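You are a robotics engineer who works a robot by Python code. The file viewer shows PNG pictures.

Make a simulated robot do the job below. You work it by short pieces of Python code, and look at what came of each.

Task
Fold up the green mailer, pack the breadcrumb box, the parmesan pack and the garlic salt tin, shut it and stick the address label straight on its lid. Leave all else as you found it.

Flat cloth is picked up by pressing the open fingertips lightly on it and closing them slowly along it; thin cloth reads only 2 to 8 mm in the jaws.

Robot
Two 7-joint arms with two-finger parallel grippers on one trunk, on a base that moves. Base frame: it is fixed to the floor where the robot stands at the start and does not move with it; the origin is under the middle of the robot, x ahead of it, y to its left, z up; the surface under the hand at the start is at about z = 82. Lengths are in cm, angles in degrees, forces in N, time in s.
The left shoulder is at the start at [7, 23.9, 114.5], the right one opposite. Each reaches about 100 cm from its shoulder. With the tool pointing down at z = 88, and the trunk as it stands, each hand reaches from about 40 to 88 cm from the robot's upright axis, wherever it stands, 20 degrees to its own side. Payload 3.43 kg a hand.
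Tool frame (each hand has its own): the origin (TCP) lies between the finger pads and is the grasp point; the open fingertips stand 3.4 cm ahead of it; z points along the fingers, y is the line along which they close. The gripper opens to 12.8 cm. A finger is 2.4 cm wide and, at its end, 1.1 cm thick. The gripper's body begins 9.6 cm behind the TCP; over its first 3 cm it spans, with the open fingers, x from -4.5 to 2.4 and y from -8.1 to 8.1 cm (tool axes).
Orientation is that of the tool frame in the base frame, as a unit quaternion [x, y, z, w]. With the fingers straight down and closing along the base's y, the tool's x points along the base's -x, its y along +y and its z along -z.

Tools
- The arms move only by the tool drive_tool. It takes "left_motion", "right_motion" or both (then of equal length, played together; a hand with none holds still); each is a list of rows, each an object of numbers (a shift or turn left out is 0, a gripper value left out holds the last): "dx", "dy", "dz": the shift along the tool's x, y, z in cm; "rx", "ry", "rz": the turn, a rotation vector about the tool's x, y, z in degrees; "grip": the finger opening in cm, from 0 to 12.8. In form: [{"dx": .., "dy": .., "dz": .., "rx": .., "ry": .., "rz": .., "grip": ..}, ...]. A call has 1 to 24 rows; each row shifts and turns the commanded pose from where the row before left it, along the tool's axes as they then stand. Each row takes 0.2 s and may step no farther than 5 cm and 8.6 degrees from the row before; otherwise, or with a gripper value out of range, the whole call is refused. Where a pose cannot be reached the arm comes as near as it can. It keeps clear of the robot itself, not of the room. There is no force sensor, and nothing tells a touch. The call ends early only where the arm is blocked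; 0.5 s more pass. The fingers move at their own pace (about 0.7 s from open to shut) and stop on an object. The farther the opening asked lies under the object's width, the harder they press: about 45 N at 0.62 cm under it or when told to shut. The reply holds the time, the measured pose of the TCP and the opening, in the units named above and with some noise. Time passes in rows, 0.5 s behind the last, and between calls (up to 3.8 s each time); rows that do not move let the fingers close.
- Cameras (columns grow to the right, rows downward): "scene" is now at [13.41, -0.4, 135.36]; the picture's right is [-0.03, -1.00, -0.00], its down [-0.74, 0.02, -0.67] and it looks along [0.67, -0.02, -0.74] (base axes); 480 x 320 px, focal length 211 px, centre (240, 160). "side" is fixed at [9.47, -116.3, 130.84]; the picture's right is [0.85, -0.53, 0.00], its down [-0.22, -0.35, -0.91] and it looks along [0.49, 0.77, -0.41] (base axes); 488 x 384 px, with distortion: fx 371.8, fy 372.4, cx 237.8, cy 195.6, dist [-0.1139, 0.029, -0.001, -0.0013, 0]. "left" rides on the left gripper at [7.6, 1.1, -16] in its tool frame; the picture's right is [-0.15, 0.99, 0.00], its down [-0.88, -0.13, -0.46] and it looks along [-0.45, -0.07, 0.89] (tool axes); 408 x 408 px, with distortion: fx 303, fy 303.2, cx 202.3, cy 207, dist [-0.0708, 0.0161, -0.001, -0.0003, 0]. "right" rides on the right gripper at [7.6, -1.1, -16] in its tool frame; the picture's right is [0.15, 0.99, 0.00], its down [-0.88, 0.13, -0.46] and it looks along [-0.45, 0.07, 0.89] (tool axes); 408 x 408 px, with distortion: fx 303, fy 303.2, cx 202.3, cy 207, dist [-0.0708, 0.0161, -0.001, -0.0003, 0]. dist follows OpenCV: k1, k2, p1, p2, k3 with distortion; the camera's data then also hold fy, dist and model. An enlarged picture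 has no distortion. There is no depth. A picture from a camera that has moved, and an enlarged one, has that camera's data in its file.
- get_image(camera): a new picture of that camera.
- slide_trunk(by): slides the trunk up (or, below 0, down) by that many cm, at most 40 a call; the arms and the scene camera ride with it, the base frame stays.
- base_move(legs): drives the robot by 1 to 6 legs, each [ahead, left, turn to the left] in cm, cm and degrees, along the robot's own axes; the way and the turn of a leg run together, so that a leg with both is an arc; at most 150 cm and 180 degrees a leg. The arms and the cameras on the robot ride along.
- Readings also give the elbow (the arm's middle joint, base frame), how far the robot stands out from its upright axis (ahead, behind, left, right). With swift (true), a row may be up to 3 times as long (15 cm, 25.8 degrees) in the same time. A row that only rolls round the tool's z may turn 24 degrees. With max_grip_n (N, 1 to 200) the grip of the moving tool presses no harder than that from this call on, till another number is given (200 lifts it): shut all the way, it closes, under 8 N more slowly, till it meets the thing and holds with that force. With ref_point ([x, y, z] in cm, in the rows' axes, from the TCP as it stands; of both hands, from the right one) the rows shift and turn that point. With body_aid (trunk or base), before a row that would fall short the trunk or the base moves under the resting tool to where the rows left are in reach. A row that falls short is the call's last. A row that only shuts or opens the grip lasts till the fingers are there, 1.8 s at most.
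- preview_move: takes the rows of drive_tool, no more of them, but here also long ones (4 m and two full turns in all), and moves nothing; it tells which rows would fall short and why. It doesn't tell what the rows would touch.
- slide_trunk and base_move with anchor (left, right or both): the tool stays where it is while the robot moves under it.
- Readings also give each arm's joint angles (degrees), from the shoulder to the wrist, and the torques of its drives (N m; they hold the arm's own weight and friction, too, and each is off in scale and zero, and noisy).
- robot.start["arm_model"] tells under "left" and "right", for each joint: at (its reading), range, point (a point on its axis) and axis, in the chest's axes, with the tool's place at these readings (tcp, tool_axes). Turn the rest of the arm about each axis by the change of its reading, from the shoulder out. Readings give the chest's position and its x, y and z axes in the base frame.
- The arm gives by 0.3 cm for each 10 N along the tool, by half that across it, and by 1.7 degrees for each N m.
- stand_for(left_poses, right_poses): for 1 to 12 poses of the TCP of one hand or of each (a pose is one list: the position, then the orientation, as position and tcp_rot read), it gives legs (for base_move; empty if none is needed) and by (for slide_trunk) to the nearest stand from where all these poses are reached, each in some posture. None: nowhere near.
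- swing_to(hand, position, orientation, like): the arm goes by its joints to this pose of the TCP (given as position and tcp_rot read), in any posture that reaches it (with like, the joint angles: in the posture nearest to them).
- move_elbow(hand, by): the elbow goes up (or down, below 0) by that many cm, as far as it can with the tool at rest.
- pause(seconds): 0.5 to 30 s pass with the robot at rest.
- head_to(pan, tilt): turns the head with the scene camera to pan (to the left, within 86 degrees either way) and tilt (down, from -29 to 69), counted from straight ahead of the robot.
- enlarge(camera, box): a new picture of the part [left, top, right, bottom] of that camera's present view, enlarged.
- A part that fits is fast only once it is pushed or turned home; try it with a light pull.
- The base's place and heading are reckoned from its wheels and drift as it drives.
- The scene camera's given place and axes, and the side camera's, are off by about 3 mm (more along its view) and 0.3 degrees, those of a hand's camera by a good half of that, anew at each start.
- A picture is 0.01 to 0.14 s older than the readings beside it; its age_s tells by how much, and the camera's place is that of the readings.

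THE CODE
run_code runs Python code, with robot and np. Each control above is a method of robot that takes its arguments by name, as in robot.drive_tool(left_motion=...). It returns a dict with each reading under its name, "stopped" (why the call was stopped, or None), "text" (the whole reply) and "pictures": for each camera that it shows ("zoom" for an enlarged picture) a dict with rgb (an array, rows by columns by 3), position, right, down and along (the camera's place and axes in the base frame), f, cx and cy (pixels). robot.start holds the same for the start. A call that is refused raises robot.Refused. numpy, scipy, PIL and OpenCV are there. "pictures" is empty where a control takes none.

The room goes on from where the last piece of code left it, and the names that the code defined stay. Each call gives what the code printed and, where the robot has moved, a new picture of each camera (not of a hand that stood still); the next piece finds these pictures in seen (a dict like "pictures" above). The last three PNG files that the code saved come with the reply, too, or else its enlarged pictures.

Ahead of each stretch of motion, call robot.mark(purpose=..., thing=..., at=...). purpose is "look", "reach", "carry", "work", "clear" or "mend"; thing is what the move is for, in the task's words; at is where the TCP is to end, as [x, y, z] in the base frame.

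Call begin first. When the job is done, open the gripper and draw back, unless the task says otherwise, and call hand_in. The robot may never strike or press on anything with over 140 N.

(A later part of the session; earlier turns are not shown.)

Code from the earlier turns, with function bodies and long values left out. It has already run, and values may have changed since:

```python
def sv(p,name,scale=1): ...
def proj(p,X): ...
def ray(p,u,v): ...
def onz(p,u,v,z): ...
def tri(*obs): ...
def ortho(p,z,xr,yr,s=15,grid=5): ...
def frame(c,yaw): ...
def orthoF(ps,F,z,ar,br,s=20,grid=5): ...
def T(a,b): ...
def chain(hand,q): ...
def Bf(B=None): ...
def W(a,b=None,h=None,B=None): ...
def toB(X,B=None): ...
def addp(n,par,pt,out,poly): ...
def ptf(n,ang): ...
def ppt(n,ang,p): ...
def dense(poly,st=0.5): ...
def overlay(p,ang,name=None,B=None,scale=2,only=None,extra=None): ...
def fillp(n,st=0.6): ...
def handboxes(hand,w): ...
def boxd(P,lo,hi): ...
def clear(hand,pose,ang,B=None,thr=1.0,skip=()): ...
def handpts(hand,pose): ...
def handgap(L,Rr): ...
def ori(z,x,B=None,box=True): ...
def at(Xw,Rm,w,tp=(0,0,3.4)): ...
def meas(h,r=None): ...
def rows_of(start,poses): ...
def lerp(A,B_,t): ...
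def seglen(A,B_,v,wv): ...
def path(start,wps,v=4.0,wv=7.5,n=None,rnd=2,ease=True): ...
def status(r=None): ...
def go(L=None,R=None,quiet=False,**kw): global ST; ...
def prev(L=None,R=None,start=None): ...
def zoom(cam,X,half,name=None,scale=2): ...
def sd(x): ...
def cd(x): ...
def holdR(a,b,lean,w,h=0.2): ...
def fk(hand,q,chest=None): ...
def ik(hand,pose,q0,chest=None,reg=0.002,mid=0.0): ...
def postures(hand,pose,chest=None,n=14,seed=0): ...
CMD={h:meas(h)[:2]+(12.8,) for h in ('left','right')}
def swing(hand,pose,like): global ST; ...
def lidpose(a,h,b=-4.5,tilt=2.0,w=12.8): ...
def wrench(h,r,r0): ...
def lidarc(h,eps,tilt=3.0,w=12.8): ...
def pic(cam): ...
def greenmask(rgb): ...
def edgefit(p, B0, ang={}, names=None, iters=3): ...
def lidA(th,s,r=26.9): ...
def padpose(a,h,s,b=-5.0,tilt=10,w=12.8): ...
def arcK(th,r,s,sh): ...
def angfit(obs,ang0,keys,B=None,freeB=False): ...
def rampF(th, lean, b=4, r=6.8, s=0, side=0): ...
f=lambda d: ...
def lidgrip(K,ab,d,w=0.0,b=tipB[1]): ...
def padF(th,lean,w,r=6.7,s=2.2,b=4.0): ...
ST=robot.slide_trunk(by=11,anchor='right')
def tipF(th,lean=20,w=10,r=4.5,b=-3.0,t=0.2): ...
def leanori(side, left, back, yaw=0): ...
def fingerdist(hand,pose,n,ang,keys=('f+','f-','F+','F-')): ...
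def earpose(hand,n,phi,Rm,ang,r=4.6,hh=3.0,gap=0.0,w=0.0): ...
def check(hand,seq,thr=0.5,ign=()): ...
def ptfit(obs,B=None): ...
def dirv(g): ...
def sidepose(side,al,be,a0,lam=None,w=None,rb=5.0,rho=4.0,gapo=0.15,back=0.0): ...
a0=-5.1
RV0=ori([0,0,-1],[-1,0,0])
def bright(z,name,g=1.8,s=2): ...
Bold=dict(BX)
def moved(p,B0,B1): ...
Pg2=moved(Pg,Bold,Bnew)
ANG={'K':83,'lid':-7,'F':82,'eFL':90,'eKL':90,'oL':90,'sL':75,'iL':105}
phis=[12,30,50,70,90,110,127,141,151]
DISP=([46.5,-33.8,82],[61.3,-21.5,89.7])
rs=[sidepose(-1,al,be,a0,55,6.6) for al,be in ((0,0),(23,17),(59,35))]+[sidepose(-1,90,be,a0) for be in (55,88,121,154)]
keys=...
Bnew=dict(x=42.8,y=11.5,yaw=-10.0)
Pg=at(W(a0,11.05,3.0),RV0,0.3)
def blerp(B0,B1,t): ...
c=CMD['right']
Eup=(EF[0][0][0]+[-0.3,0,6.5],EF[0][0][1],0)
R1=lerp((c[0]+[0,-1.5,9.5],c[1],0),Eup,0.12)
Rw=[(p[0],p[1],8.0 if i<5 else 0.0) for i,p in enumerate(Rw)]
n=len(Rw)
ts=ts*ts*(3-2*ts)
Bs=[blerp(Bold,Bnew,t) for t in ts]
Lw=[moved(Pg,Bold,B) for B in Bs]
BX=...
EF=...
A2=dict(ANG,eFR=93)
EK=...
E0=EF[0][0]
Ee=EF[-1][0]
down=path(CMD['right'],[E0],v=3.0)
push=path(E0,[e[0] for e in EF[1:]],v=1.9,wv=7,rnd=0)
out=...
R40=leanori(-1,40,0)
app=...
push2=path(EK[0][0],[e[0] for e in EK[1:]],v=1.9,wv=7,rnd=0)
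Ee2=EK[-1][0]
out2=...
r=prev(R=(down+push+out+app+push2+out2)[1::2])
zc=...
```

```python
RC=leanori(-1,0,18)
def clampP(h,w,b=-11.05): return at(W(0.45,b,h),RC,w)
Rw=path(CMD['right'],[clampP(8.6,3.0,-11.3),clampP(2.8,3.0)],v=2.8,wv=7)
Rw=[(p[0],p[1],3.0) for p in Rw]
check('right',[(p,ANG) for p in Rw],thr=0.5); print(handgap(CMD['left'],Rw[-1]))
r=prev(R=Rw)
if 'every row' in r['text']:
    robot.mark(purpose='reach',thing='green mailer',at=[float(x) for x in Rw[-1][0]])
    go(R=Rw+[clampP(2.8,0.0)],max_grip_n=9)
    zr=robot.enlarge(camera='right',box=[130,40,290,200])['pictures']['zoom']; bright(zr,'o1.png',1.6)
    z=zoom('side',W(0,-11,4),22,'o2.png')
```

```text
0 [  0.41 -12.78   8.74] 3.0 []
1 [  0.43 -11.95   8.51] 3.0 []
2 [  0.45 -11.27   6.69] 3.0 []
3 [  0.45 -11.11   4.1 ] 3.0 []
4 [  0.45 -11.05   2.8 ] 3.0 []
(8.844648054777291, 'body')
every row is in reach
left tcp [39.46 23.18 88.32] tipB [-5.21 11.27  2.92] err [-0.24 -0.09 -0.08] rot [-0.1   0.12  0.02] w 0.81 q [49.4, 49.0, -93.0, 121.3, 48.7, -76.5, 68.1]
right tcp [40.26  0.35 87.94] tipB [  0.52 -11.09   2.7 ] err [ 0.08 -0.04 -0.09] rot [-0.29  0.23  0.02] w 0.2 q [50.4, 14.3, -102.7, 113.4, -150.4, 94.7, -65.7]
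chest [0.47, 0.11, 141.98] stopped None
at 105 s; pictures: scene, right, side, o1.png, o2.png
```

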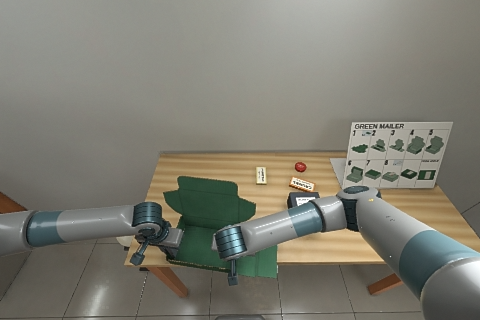

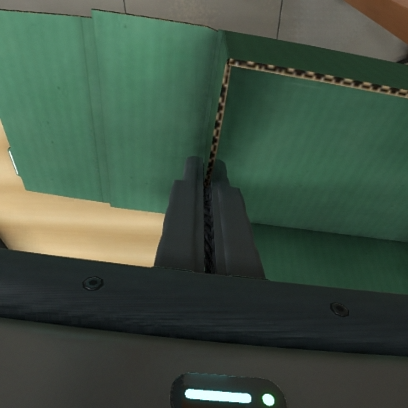

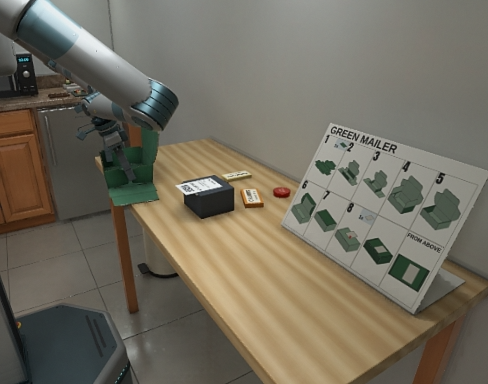

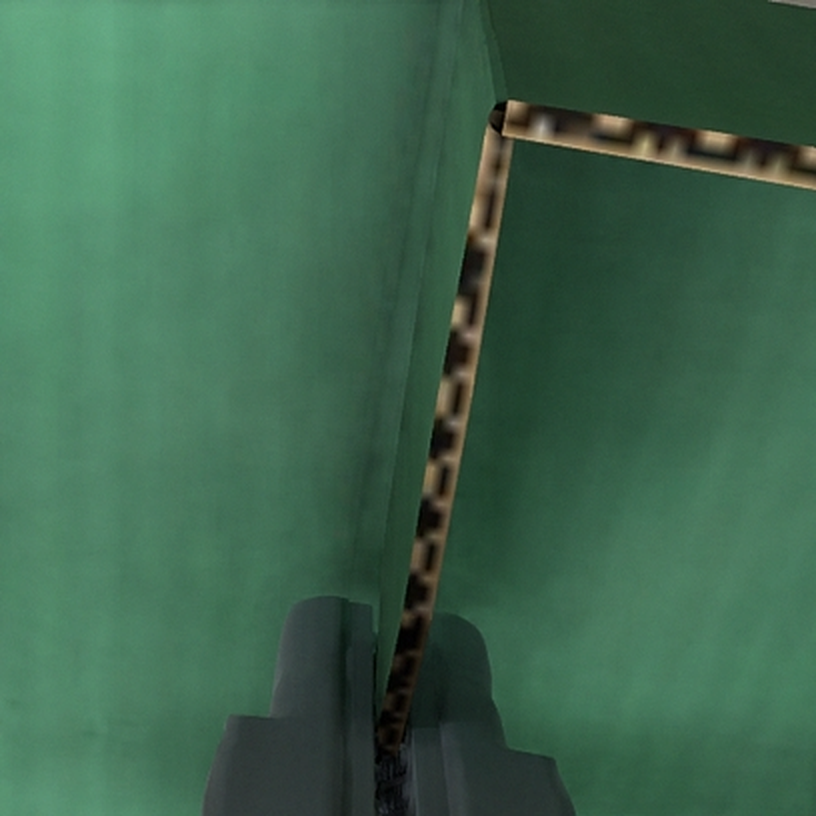

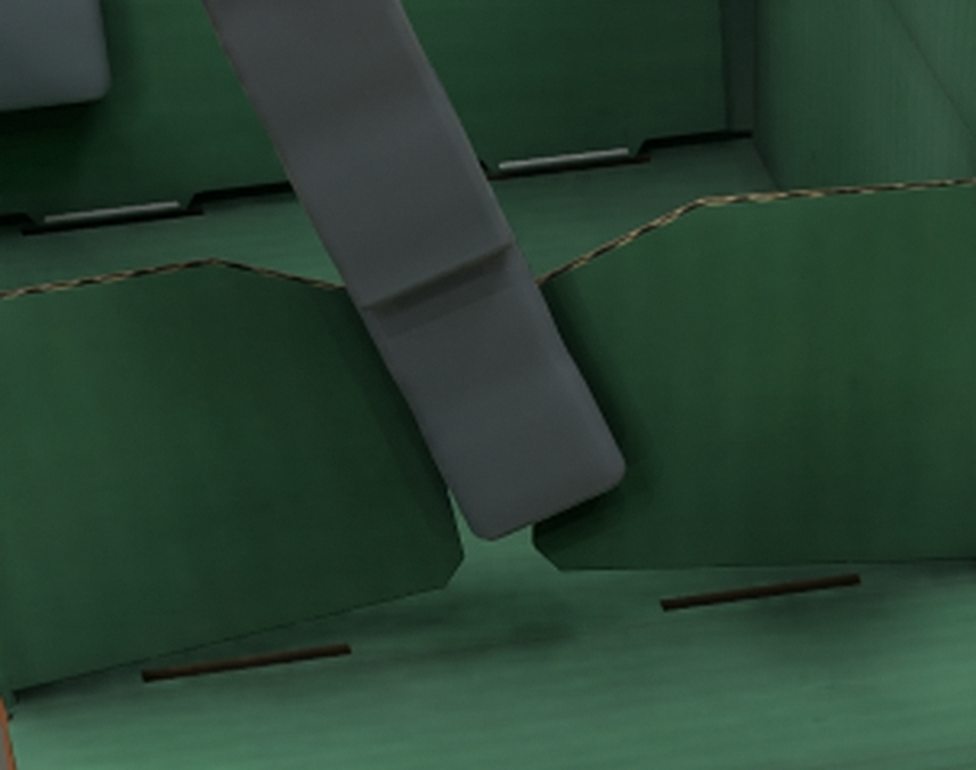

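```python
cl=CMD['left']; eb=Bf()[1][:,1]
Lo=(cl[0]-eb*0.7+[0,0,0.7],cl[1],2.8)
robot.mark(purpose='work',thing='green mailer',at=[float(x) for x in clampP(1.1,0)[0]])
go(L=[(cl[0]-eb*0.3,cl[1],2.8),Lo,Lo,Lo,Lo,Lo],R=[clampP(2.8,0),clampP(2.8,0),clampP(2.4,0),clampP(1.9,0),clampP(1.4,0),clampP(1.1,0)])
z=zoom('side',W(0,-11,4),22,'o2.png')
zl=robot.enlarge(camera='left',box=[150,115,250,215])['pictures']['zoom']; bright(zl,'o3.png')
```

```text
left tcp [39.42 22.5  88.95] tipB [-5.13 10.59  3.55] err [-0.16 -0.08 -0.15] rot [-0.22  0.13  0.02] w 2.83 q [49.7, 48.5, -92.6, 122.2, 49.2, -77.7, 68.9]
right tcp [40.5   0.43 86.62] tipB [  0.76 -10.95   1.39] err [0.32 0.04 0.29] rot [ 0.03 -0.02  0.07] w 0.26 q [49.7, 14.2, -103.4, 111.6, -151.6, 93.0, -65.9]
chest [0.43, 0.08, 141.99] stopped None
at 106 s; pictures: scene, right, left, side, o2.png, o3.png
```

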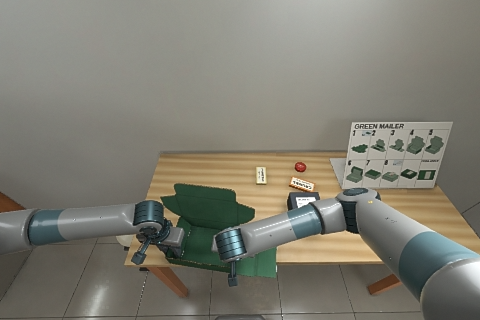

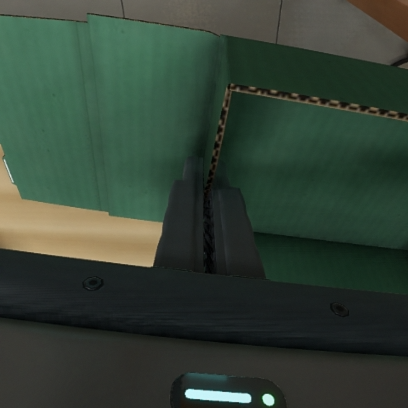

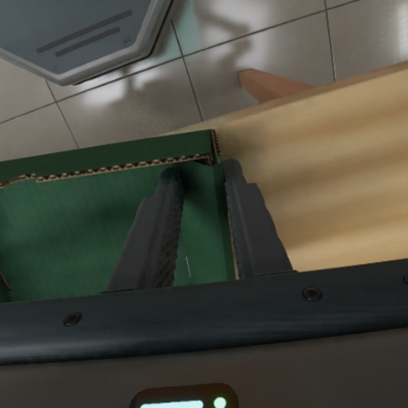

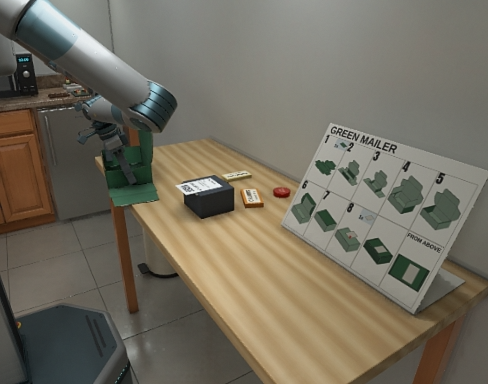

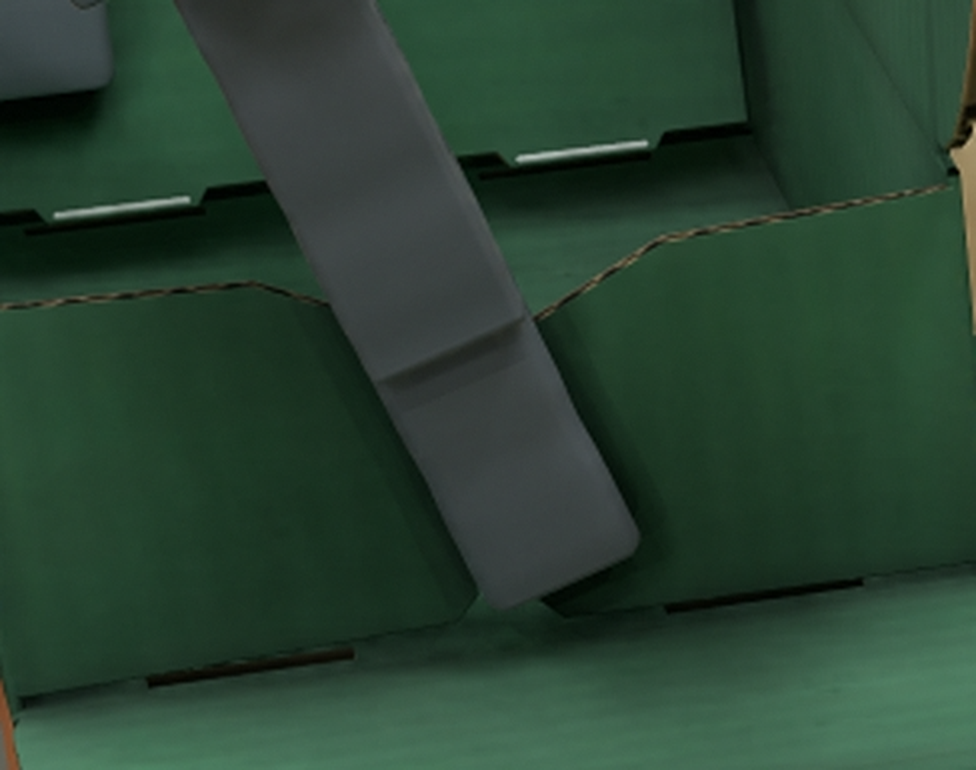

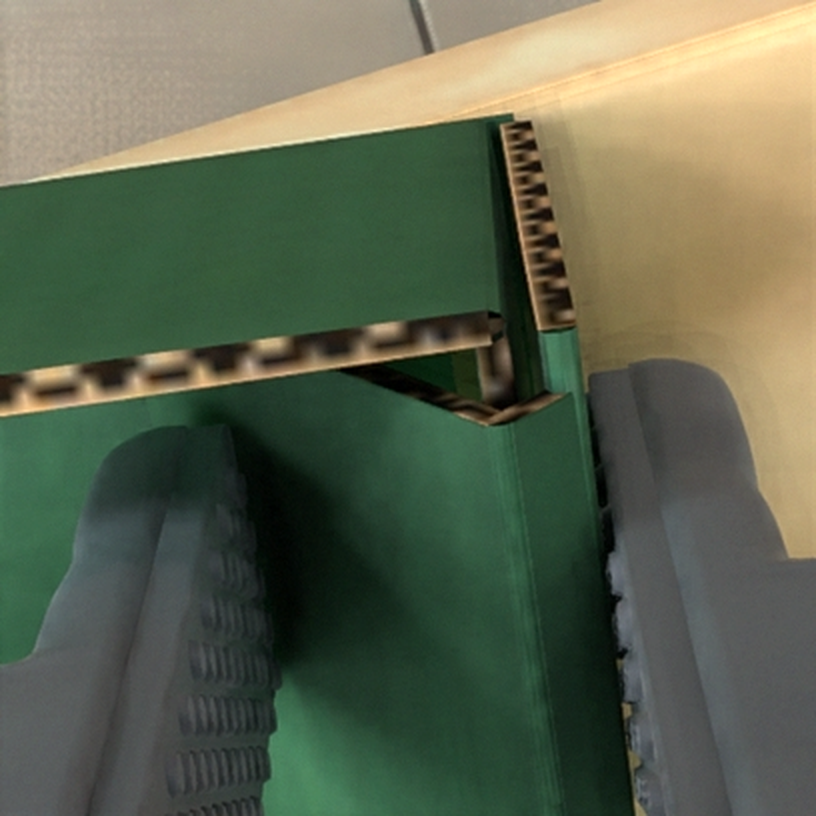

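```python
def Lp_(h,w,db=0.0): return (cl[0]+eb*db+[0,0,h-3.0],cl[1],w)
robot.mark(purpose='work',thing='green mailer',at=[float(x) for x in Lp_(1.8,0)[0]])
go(L=[Lp_(3.7,0,-0.5),Lp_(3.7,0,-0.3),Lp_(3.7,0,-0.1),Lp_(3.7,0),Lp_(3.7,0),Lp_(3.7,0),Lp_(3.7,0)],max_grip_n=20,quiet=True); print(ST['left_grip_width'])
z=zoom('side',W(0,11,2),14); bright(z,'o1.png')
go(L=[Lp_(3.3,0),Lp_(2.8,0),Lp_(2.3,0),Lp_(1.8,0)])
z=zoom('side',W(0,11,2),14); bright(z,'o2.png')
zl=robot.enlarge(camera='left',box=[150,115,250,215])['pictures']['zoom']; bright(zl,'o3.png')
```

```text
0.81
left tcp [39.87 23.18 88.32] tipB [-4.79 11.35  2.92] err [ 0.17 -0.09  1.12] rot [-0.02 -0.23 -0.33] w 0.84 q [49.2, 48.8, -92.5, 120.5, 48.8, -76.6, 67.2]
right tcp [40.41  0.34 86.51] tipB [  0.68 -11.07   1.28] err [ 0.23 -0.05  0.18] rot [-0.06 -0.01 -0.06] w 0.29 q [49.7, 14.2, -103.4, 111.2, -151.5, 92.6, -66.1]
chest [0.23, 0.03, 141.9] stopped None
at 110 s; pictures: scene, left, side, o1.png, o2.png, o3.png
```

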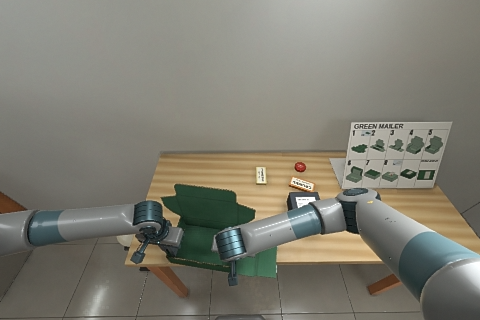

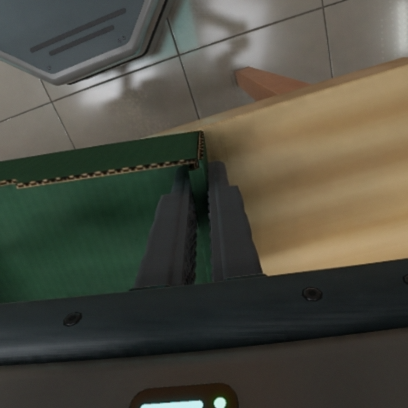

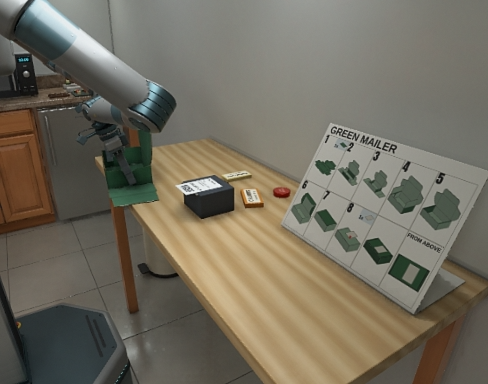

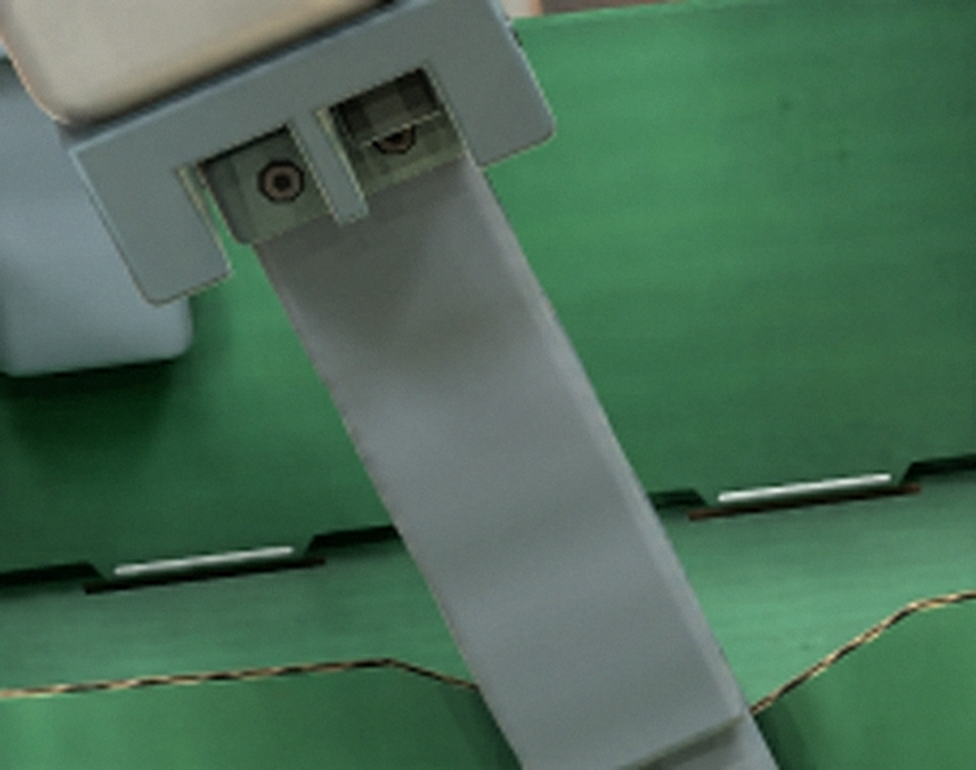

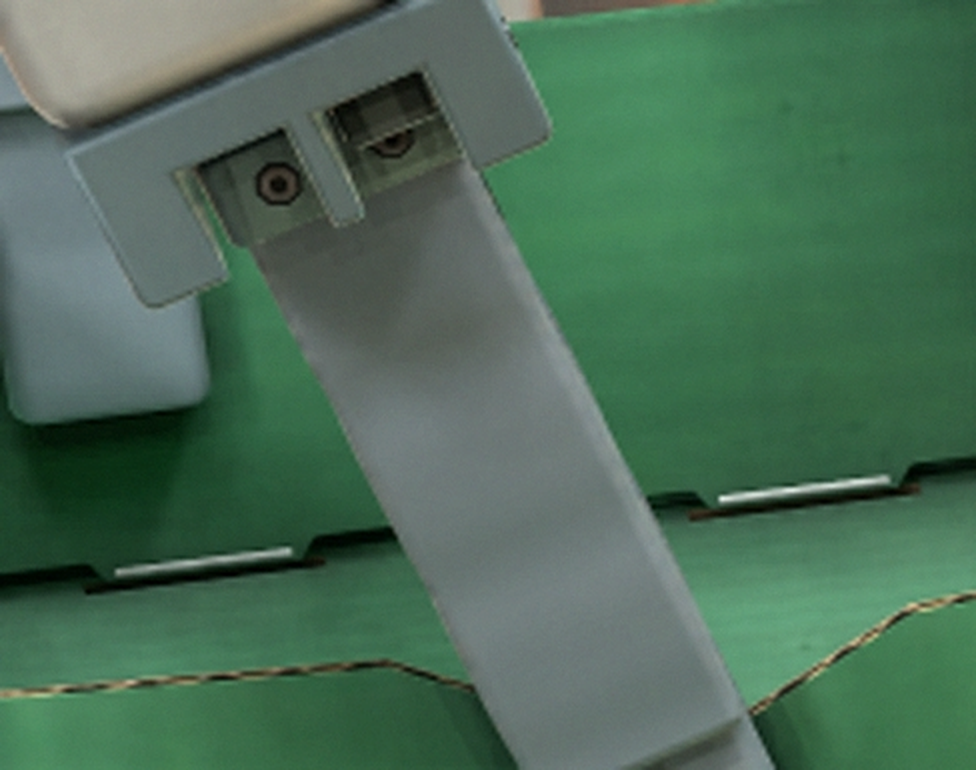

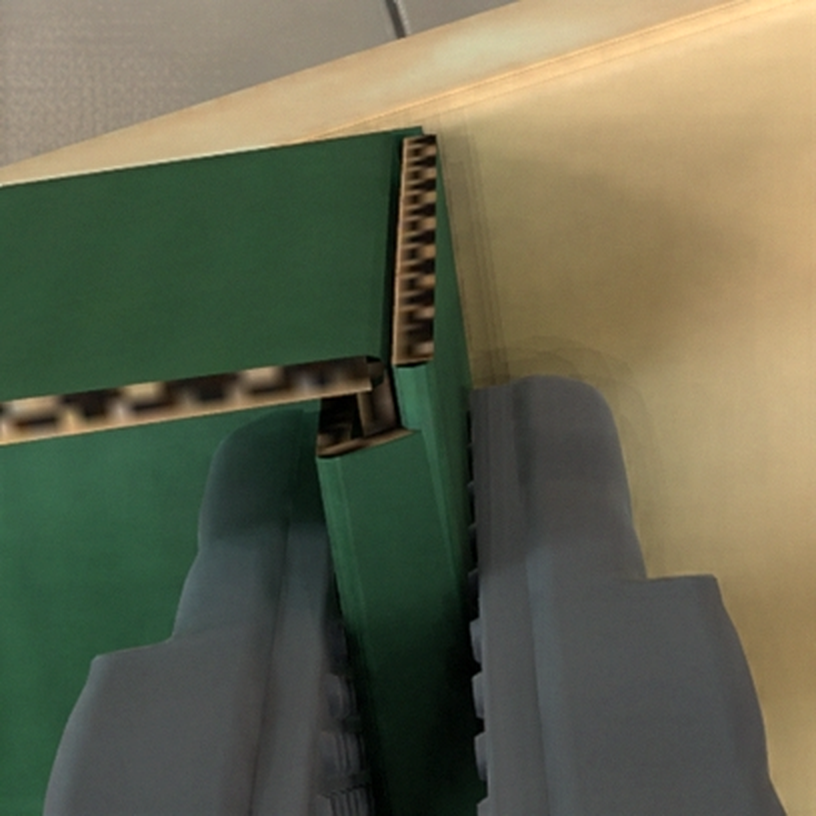

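```python
ANG.update(K=89,F=88,eFR=92,eKR=92)
TAB=([36.3,-100,74],[92,39.9,82])
seqR=[sidepose(-1,al,be,a0,lam,w) for al,be,lam,w in ((0,0,53,3.5),(4,4,53,3.5),(12,10,53,3.5),(23,17,54,3.5),(35,24,55,3.5),(47,30,55,3.5),(59,35,55,3.5),(71,41,55,3.5),(82,47,55,3.5))]
seqR=[sidepose(-1,al,be,a0,lam,6.6) for al,be,lam in ((0,0,50),(4,4,50),(12,10,51),(23,17,53),(35,24,55),(47,30,55),(59,35,55),(71,41,55),(82,47,55))]+[sidepose(-1,90,55,a0)]
print('table',[round(float(boxd(handpts('right',s[0]),*TAB).min()),1) for s in seqR])
SpreR=seqR[0][0]; SpreR=(SpreR[0]+Bf()[1]@[0,-1.7,-0.1],SpreR[1],6.6)
c=CMD['right']
app=[c[:2]+(2.6,)]+path(c[:2]+(2.6,),[clampP(8.9,2.6),at(W(-2.0,-16,9.2),leanori(-1,20,10),0),at(W(-4.8,-24,6),leanori(-1,42,0),0),(SpreR[0]+Bf()[1]@[0,-1.6,5.0],SpreR[1],0),(SpreR[0]+Bf()[1]@[0,-1.2,0.6],SpreR[1],0),SpreR],v=3.6,wv=7.8)
n=len(app); app=[(p[0],p[1],6.6 if i>=n-3 else 2.6) for i,p in enumerate(app)]
for i,p in enumerate(app):
    p2=p[:2]+(6.6,) if i>=n-4 else p
    print(i,toB(p[0]+3.4*p[1][:,2]),round(float(boxd(handpts('right',p2),*TAB).min()),1),round(float(boxd(handpts('right',p2),*DISP).min()),1),clear('right',p2,ANG,thr=0.6))
liftR=path(SpreR,[s[0] for s in seqR],v=2.3,wv=7,rnd=0)
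rollR=[sidepose(-1,90,be,a0) for be in (61,71,82,93,104,115,126,137,147,156)]
r=prev(R=app[2::3]+liftR[::2]+[s[0] for s in rollR[::2]])
```

```text
table [1.1, 1.3, 2.4, 2.1, 2.4, 3.7, 4.6, 4.8, 4.4, 3.2]
0 [  0.45 -11.05   1.1 ] 0.7 17.7 [('base', 'f+', 0.55), ('oR', 'f-', 0.59)]
1 [  0.45 -11.05   2.8 ] 2.4 18.5 []
2 [  0.4  -11.16   6.18] 5.8 19.6 []
3 [ -0.21 -12.38   8.66] 8.1 18.8 []
4 [ -1.04 -14.05   9.03] 8.3 17.6 []
5 [ -1.88 -15.96   8.79] 7.8 15.5 []
6 [ -2.73 -18.12   8.21] 7.1 13.4 []
7 [ -3.59 -20.51   7.32] 6.1 11.9 []
8 [ -4.35 -23.14   6.06] 4.7 11.1 []
9 [ -4.81 -25.76   4.42] 3.3 11.0 []
10 [ -4.99 -28.25   2.42] 2.6 11.2 []
11 [ -5.08 -30.22  -0.15] 3.0 11.2 []
12 [ -5.1  -30.21  -3.44] 1.8 10.8 []
13 [ -5.1  -29.09  -4.6 ] 1.4 10.4 []
every row is in reach
at 110 s; pictures: scene, side
```

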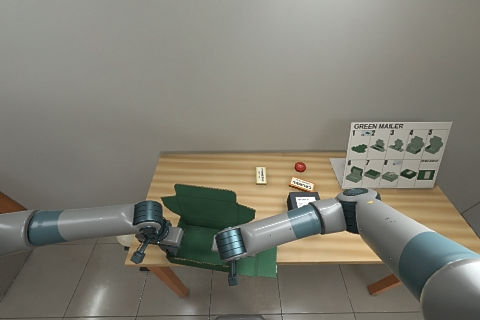

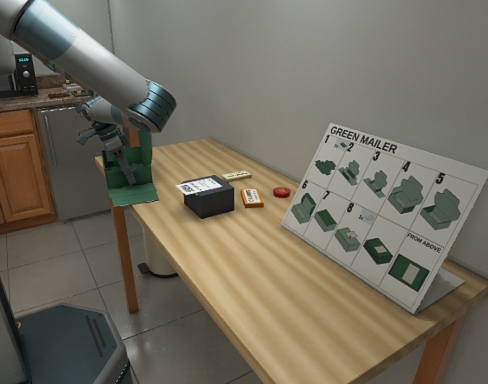

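```python
app=[app[0][:2]+(2.6,)]+app
robot.mark(purpose='reach',thing='green mailer',at=[float(x) for x in SpreR[0]])
go(L=[Lp_(2.3,0),Lp_(2.8,0)],R=app,max_grip_n=200)
overlay(pic('right'),ANG,'o1.png'); zc=zoom('scene',W(0,-6,3),62); overlay(zc,ANG,'o2.png'); z=zoom('side',W(0,0,3),30); bright(z,'o3.png',1.5)
```

```text
left tcp [39.87 23.07 88.2 ] tipB [-4.77 11.25  2.8 ] err [ 0.17 -0.2   0.  ] rot [ 0.09 -0.24  0.02] w 0.79 q [49.0, 48.8, -92.4, 121.0, 48.5, -76.9, 67.7]
right tcp [ 32.34 -19.33  79.58] tipB [ -4.97 -29.22  -4.61] err [ 0.11 -0.15 -0.01] rot [0.   0.14 0.02] w 6.58 q [44.0, 55.1, -117.1, 101.9, -139.7, -7.7, -97.8]
chest [0.43, 0.01, 141.98] stopped None
at 113 s; pictures: scene, right, side, o1.png, o2.png, o3.png
```

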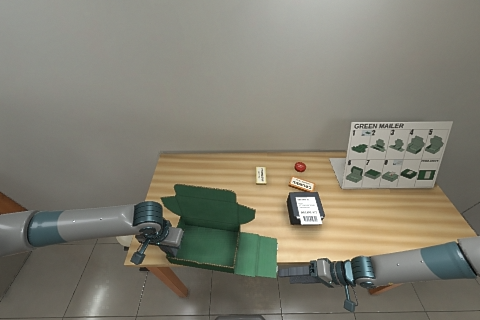

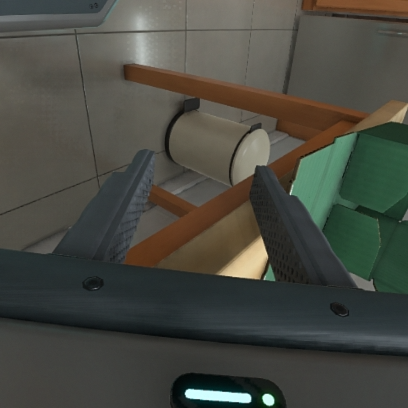

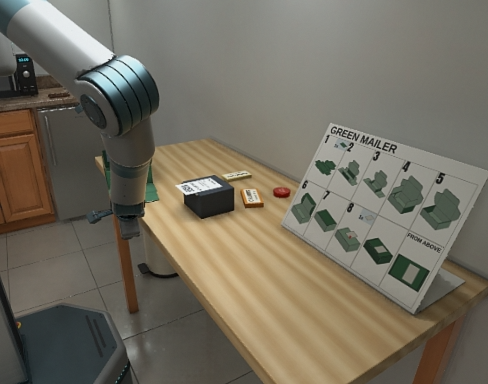

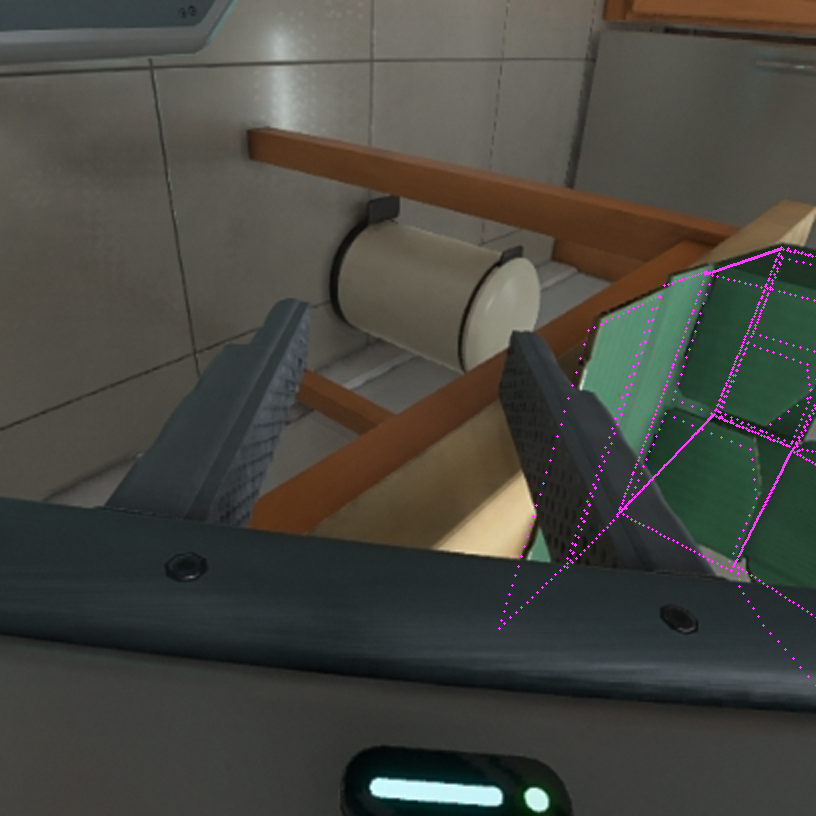

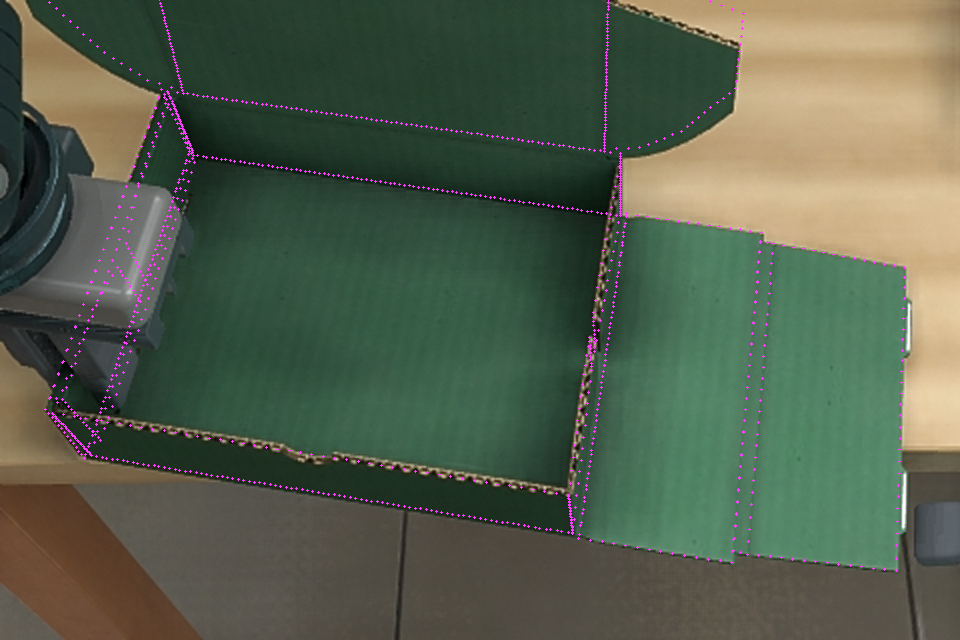

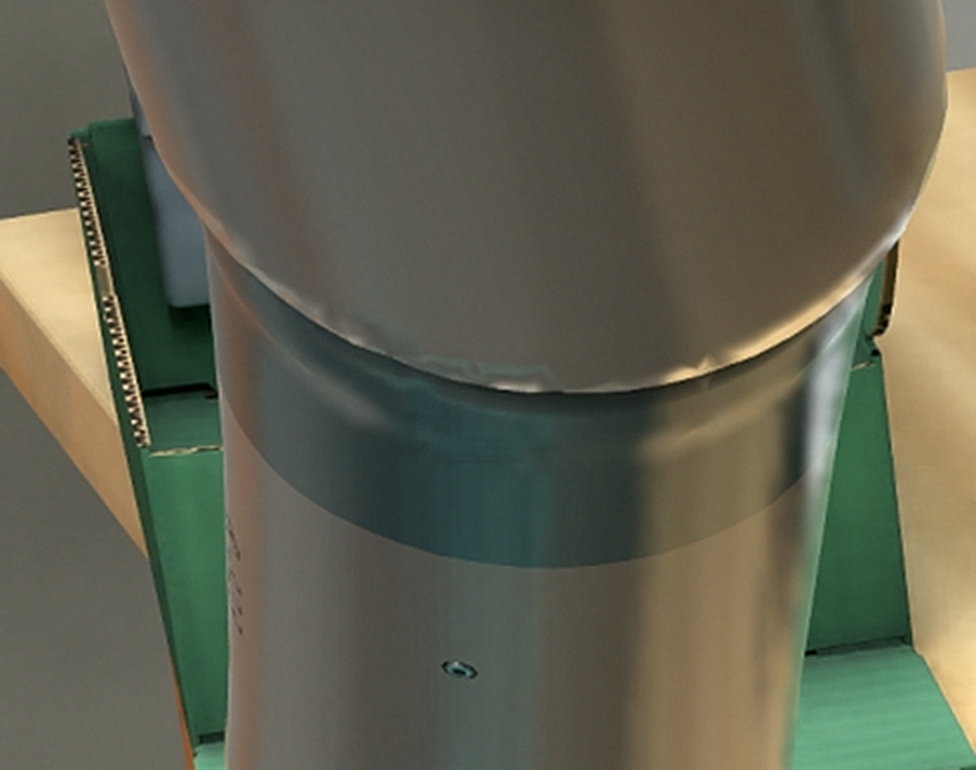

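```python
ANG.update(lid=-1)
rollR=[sidepose(-1,90,be,a0,rb=np.interp(be,[55,150],[5.0,5.5]),rho=3.8) for be in (66,77,88,99,110,121,132,142,151,156)]
liftR=path(SpreR,[s[0] for s in seqR[:-1]]+[sidepose(-1,90,55,a0,rho=3.8)[0]],v=2.4,wv=7,rnd=0)
Rw=liftR+[s[0] for s in rollR]; print(len(Rw),[round(p[2],2) for p in Rw])
Rw=[(p[0],p[1],6.6 if p[2]>6.3 else p[2]) for p in Rw]
print([round(p[2],2) for p in Rw],min(handgap(CMD['left'],p)[0] for p in Rw[-5:]))
r=prev(R=Rw)
if 'every row' in r['text']:
    robot.mark(purpose='work',thing='green mailer',at=[float(x) for x in Rw[-1][0]])
    go(R=Rw); A=dict(ANG,**rollR[-1][1])
    zr=robot.enlarge(camera='right',box=[150,110,250,210])['pictures']['zoom']; bright(zr,'o1.png',2.2)
    zc=zoom('scene',W(0,-6,3),45); overlay(zc,A,'o2.png')
```

```text
22 [np.float64(6.6), np.float64(6.6), np.float64(6.6), np.float64(6.6), np.float64(6.6), np.float64(6.6), np.float64(6.6), np.float64(6.6), np.float64(6.6), np.float64(6.6), np.float64(6.82), 7.08, 6.84, 6.54, 6.17, 5.76, 5.29, 4.78, 4.24, 3.72, 3.19, 2.86]
[6.6, 6.6, 6.6, 6.6, 6.6, 6.6, 6.6, 6.6, 6.6, 6.6, 6.6, 6.6, 6.6, 6.6, 6.17, 5.76, 5.29, 4.78, 4.24, 3.72, 3.19, 2.86] 7.837330881628751
every row is in reach
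left tcp [39.93 23.13 88.23] tipB [-4.72 11.32  2.83] err [ 0.23 -0.14  0.03] rot [ 0.09 -0.24 -0.1 ] w 0.79 q [49.1, 48.7, -92.4, 121.0, 48.4, -77.1, 67.8]
right tcp [35.94  1.8  88.59] tipB [ -5.02 -10.37   3.19] err [ 0.09  0.07 -0.04] rot [ 0.23 -0.02 -0.27] w 2.9 q [45.6, 15.3, -92.0, 112.5, -135.1, 93.5, -73.5]
chest [0.42, 0.08, 142.03] stopped None
at 119 s; pictures: scene, right, side, o1.png, o2.png
```

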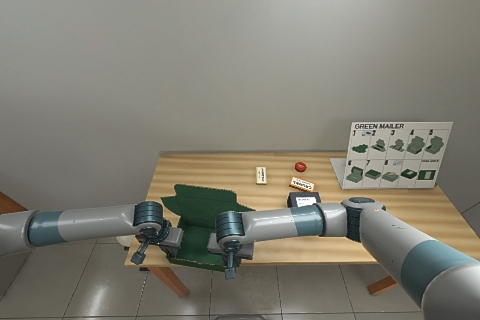

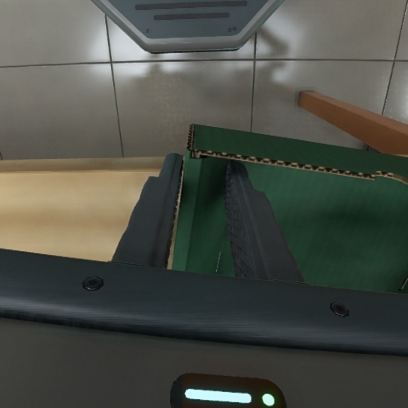

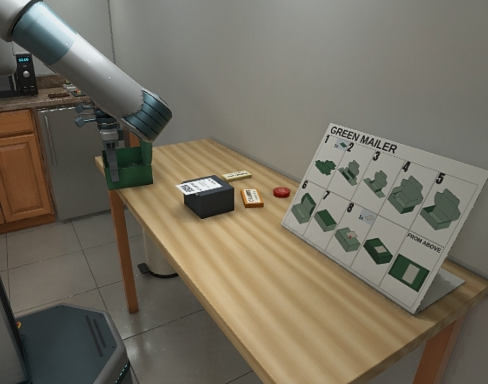

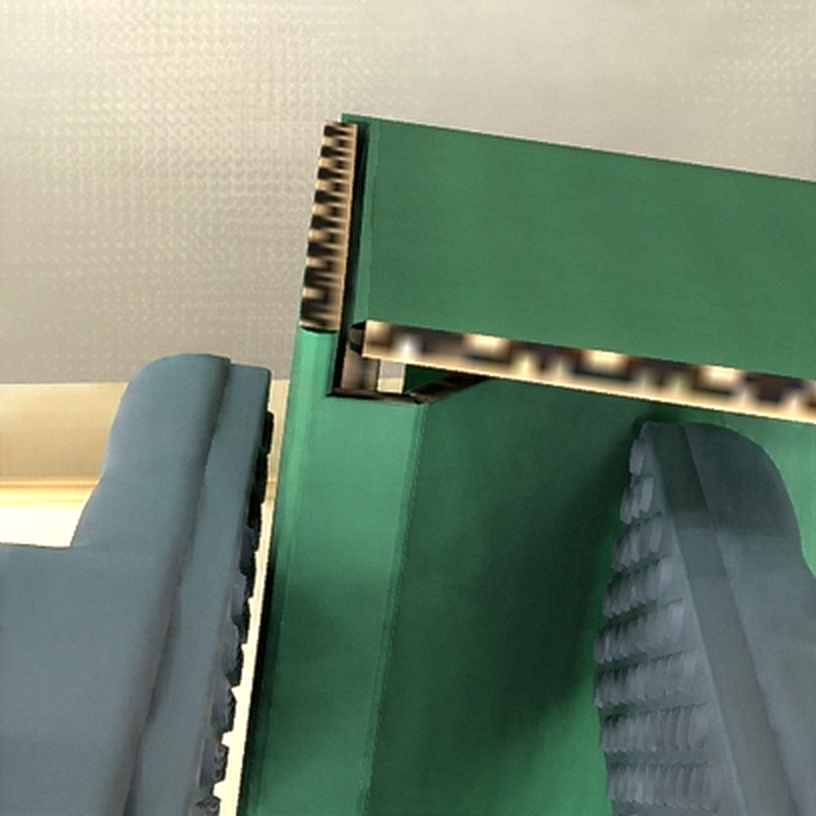

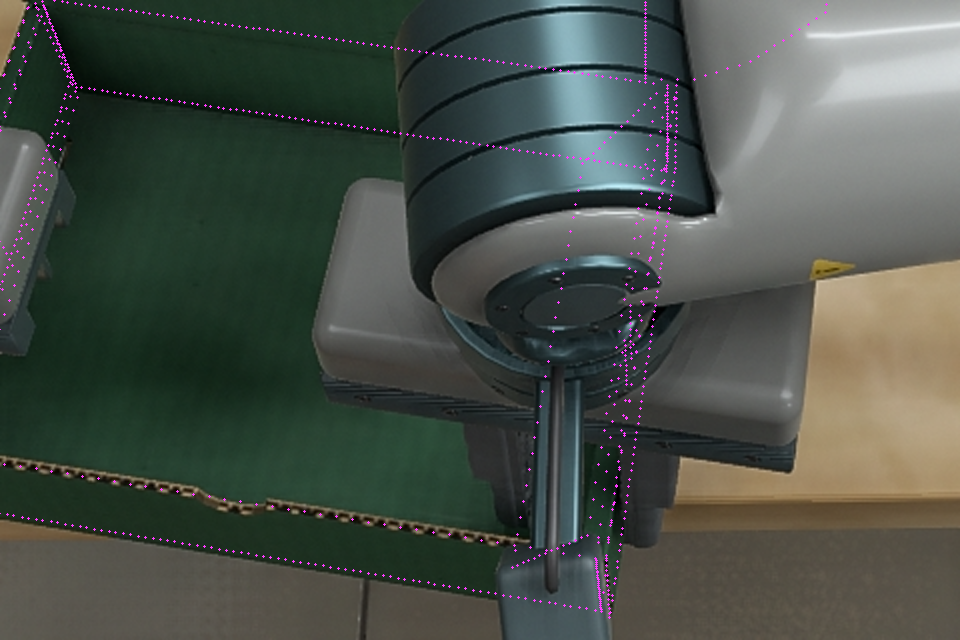

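```python
RV0=ori([0,0,-1],[-1,0,0])
def Rp_(b,h,w): return at(W(a0,b,h),RV0,w)
robot.mark(purpose='work',thing='green mailer',at=[float(x) for x in Rp_(-11.27,2.75,0)[0]])
go(R=[Rp_(-10.7,3.0,2.3),Rp_(-11.0,2.85,1.7),Rp_(-11.2,2.75,1.2),Rp_(-11.27,2.75,0.7),Rp_(-11.27,2.75,0.7)])
zr=robot.enlarge(camera='right',box=[150,110,250,210])['pictures']['zoom']; bright(zr,'o1.png',2.2)
zc=zoom('scene',W(0,-10,1),20); bright(zc,'o2.png',2)
pl=pic('left'); print(proj(pl,W(-3.9,-10.9,0.3)),proj(pl,W(3.9,-10.9,0.3)))
```

```text
left tcp [39.92 23.13 88.23] tipB [-4.73 11.32  2.83] err [ 0.22 -0.14  0.03] rot [ 0.09 -0.24 -0.1 ] w 0.79 q [49.1, 48.7, -92.4, 120.9, 48.5, -77.1, 67.8]
right tcp [35.74  1.32 88.62] tipB [ -5.14 -10.81   3.22] err [0.03 0.38 0.47] rot [ 1.36 -0.23 -0.16] w 1.66 q [45.4, 16.8, -92.0, 113.7, -135.6, 92.2, -73.8]
chest [0.37, 0.2, 141.98] stopped None
[-50.34 214.13] [ -8.7  283.41]
at 120 s; pictures: scene, right, side, o1.png, o2.png
```

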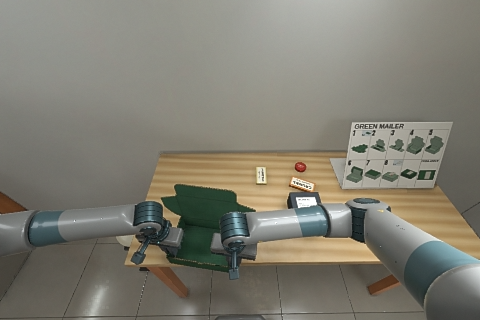

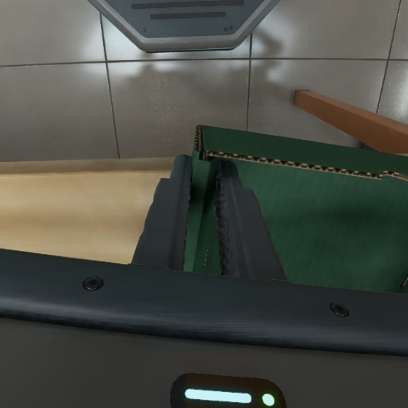

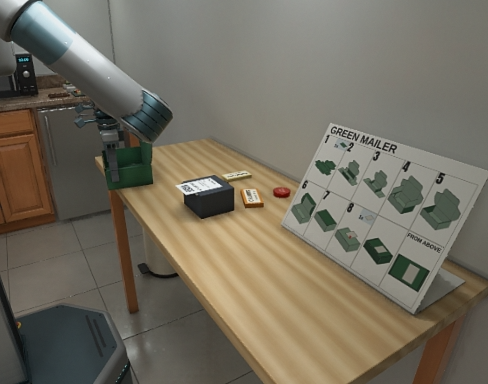

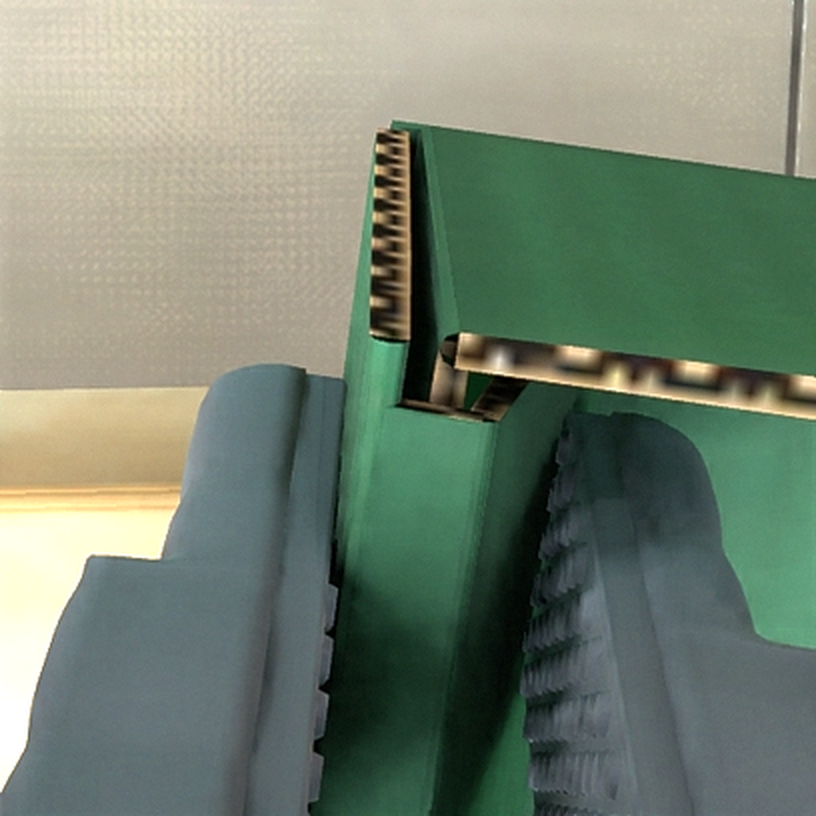

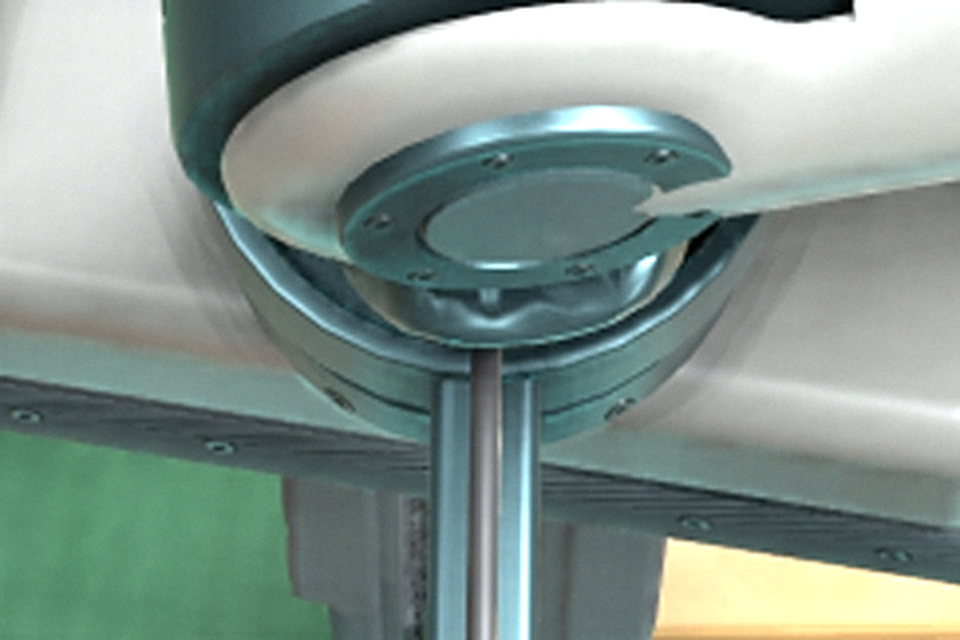

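```python
def rollclose(lam,we,g,off=0.0):
    Rm=ori([0,-sd(lam),-cd(lam)],[-1,0,0]); p=at(W(a0,-11.68-off,6.9),Rm,we,(0,-we/2,3.4-4.0)); return (p[0],p[1],g)
Rw=[rollclose(2,2.3,2.6,0.05),rollclose(5.5,2.4,2.6,0.05),rollclose(5.5,2.15,2.6),rollclose(4.5,1.85,1.9),rollclose(3,1.5,1.4),rollclose(1.2,1.15,0.95),rollclose(-0.5,0.92,0.6),rollclose(-0.5,0.9,0.6)]
robot.mark(purpose='mend',thing='green mailer',at=[float(x) for x in Rw[-1][0]])
go(R=Rw)
zr=robot.enlarge(camera='right',box=[150,110,250,210])['pictures']['zoom']; bright(zr,'o1.png',2.2)
```

```text
left tcp [39.93 23.1  88.23] tipB [-4.71 11.28  2.83] err [ 0.23 -0.17  0.03] rot [-0.02 -0.23 -0.1 ] w 0.79 q [49.1, 48.8, -92.4, 121.0, 48.5, -76.8, 67.7]
right tcp [35.74  1.03 88.18] tipB [ -5.09 -11.18   2.78] err [ 0.02  0.04 -0.12] rot [-0.49  0.09 -0.27] w 0.89 q [45.6, 16.4, -92.7, 113.1, -135.4, 93.0, -73.4]
chest [0.47, 0.15, 142.05] stopped None
at 122 s; pictures: scene, right, side, o1.png
```

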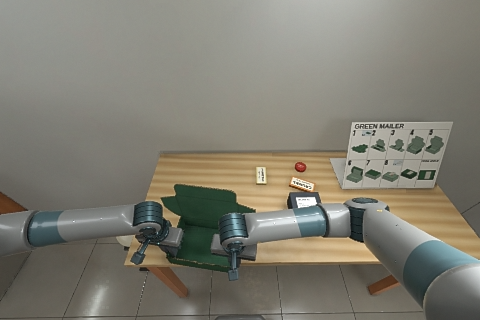

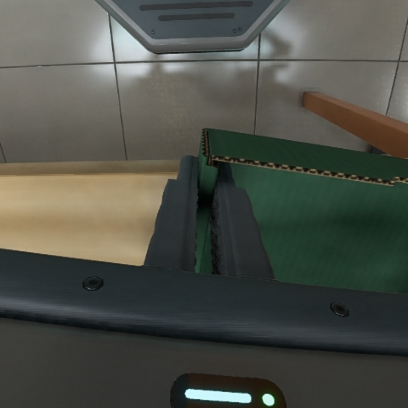

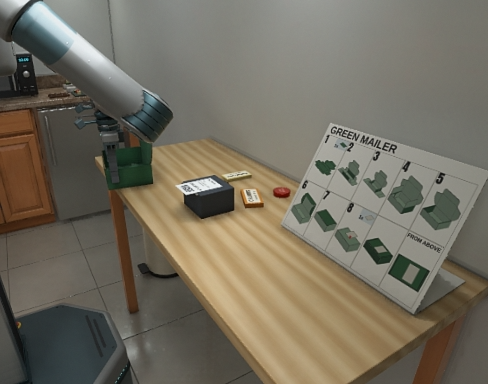

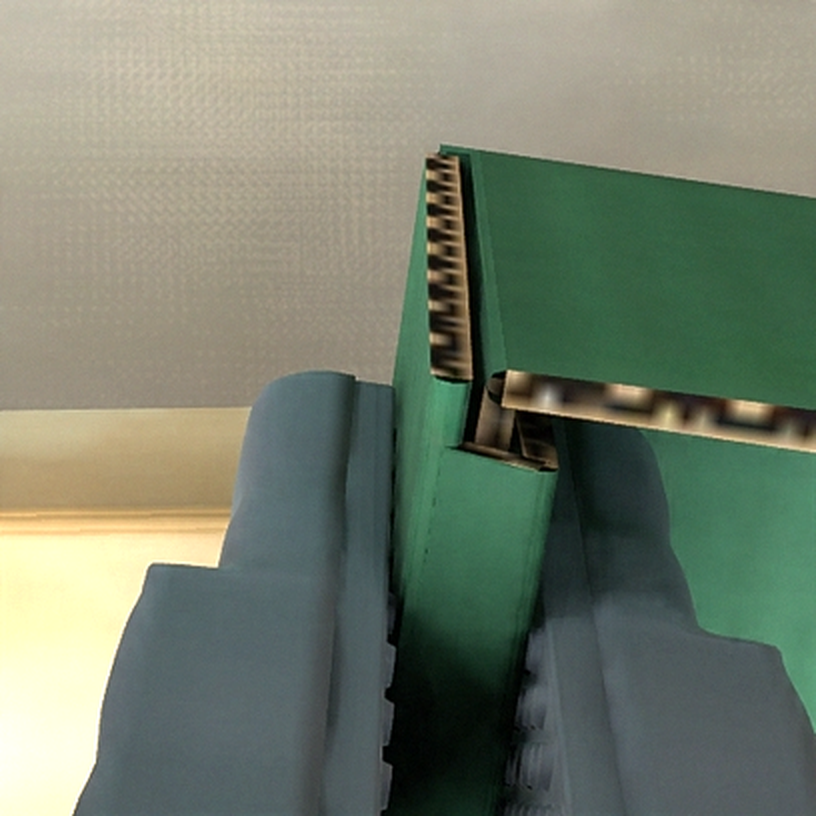

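```python
c=CMD['right']
robot.mark(purpose='clear',thing='green mailer',at=[float(x) for x in c[0]])
go(R=[c[:2]+(1.05,),c[:2]+(1.05,),c[:2]+(3.0,)])
zr=robot.enlarge(camera='right',box=[150,110,250,210])['pictures']['zoom']; bright(zr,'o1.png',2.2)
```

```text
left tcp [39.93 23.09 88.23] tipB [-4.71 11.27  2.83] err [ 0.23 -0.18  0.03] rot [-0.02 -0.23 -0.1 ] w 0.79 q [49.0, 48.8, -92.4, 121.0, 48.6, -76.8, 67.7]
right tcp [35.76  1.06 88.22] tipB [ -5.08 -11.13   2.82] err [ 0.04  0.07 -0.08] rot [-0.14  0.17 -0.27] w 3.05 q [45.6, 16.5, -92.5, 113.1, -135.2, 92.7, -73.5]
chest [0.45, 0.13, 142.06] stopped None
at 123 s; pictures: scene, right, side, o1.png
```

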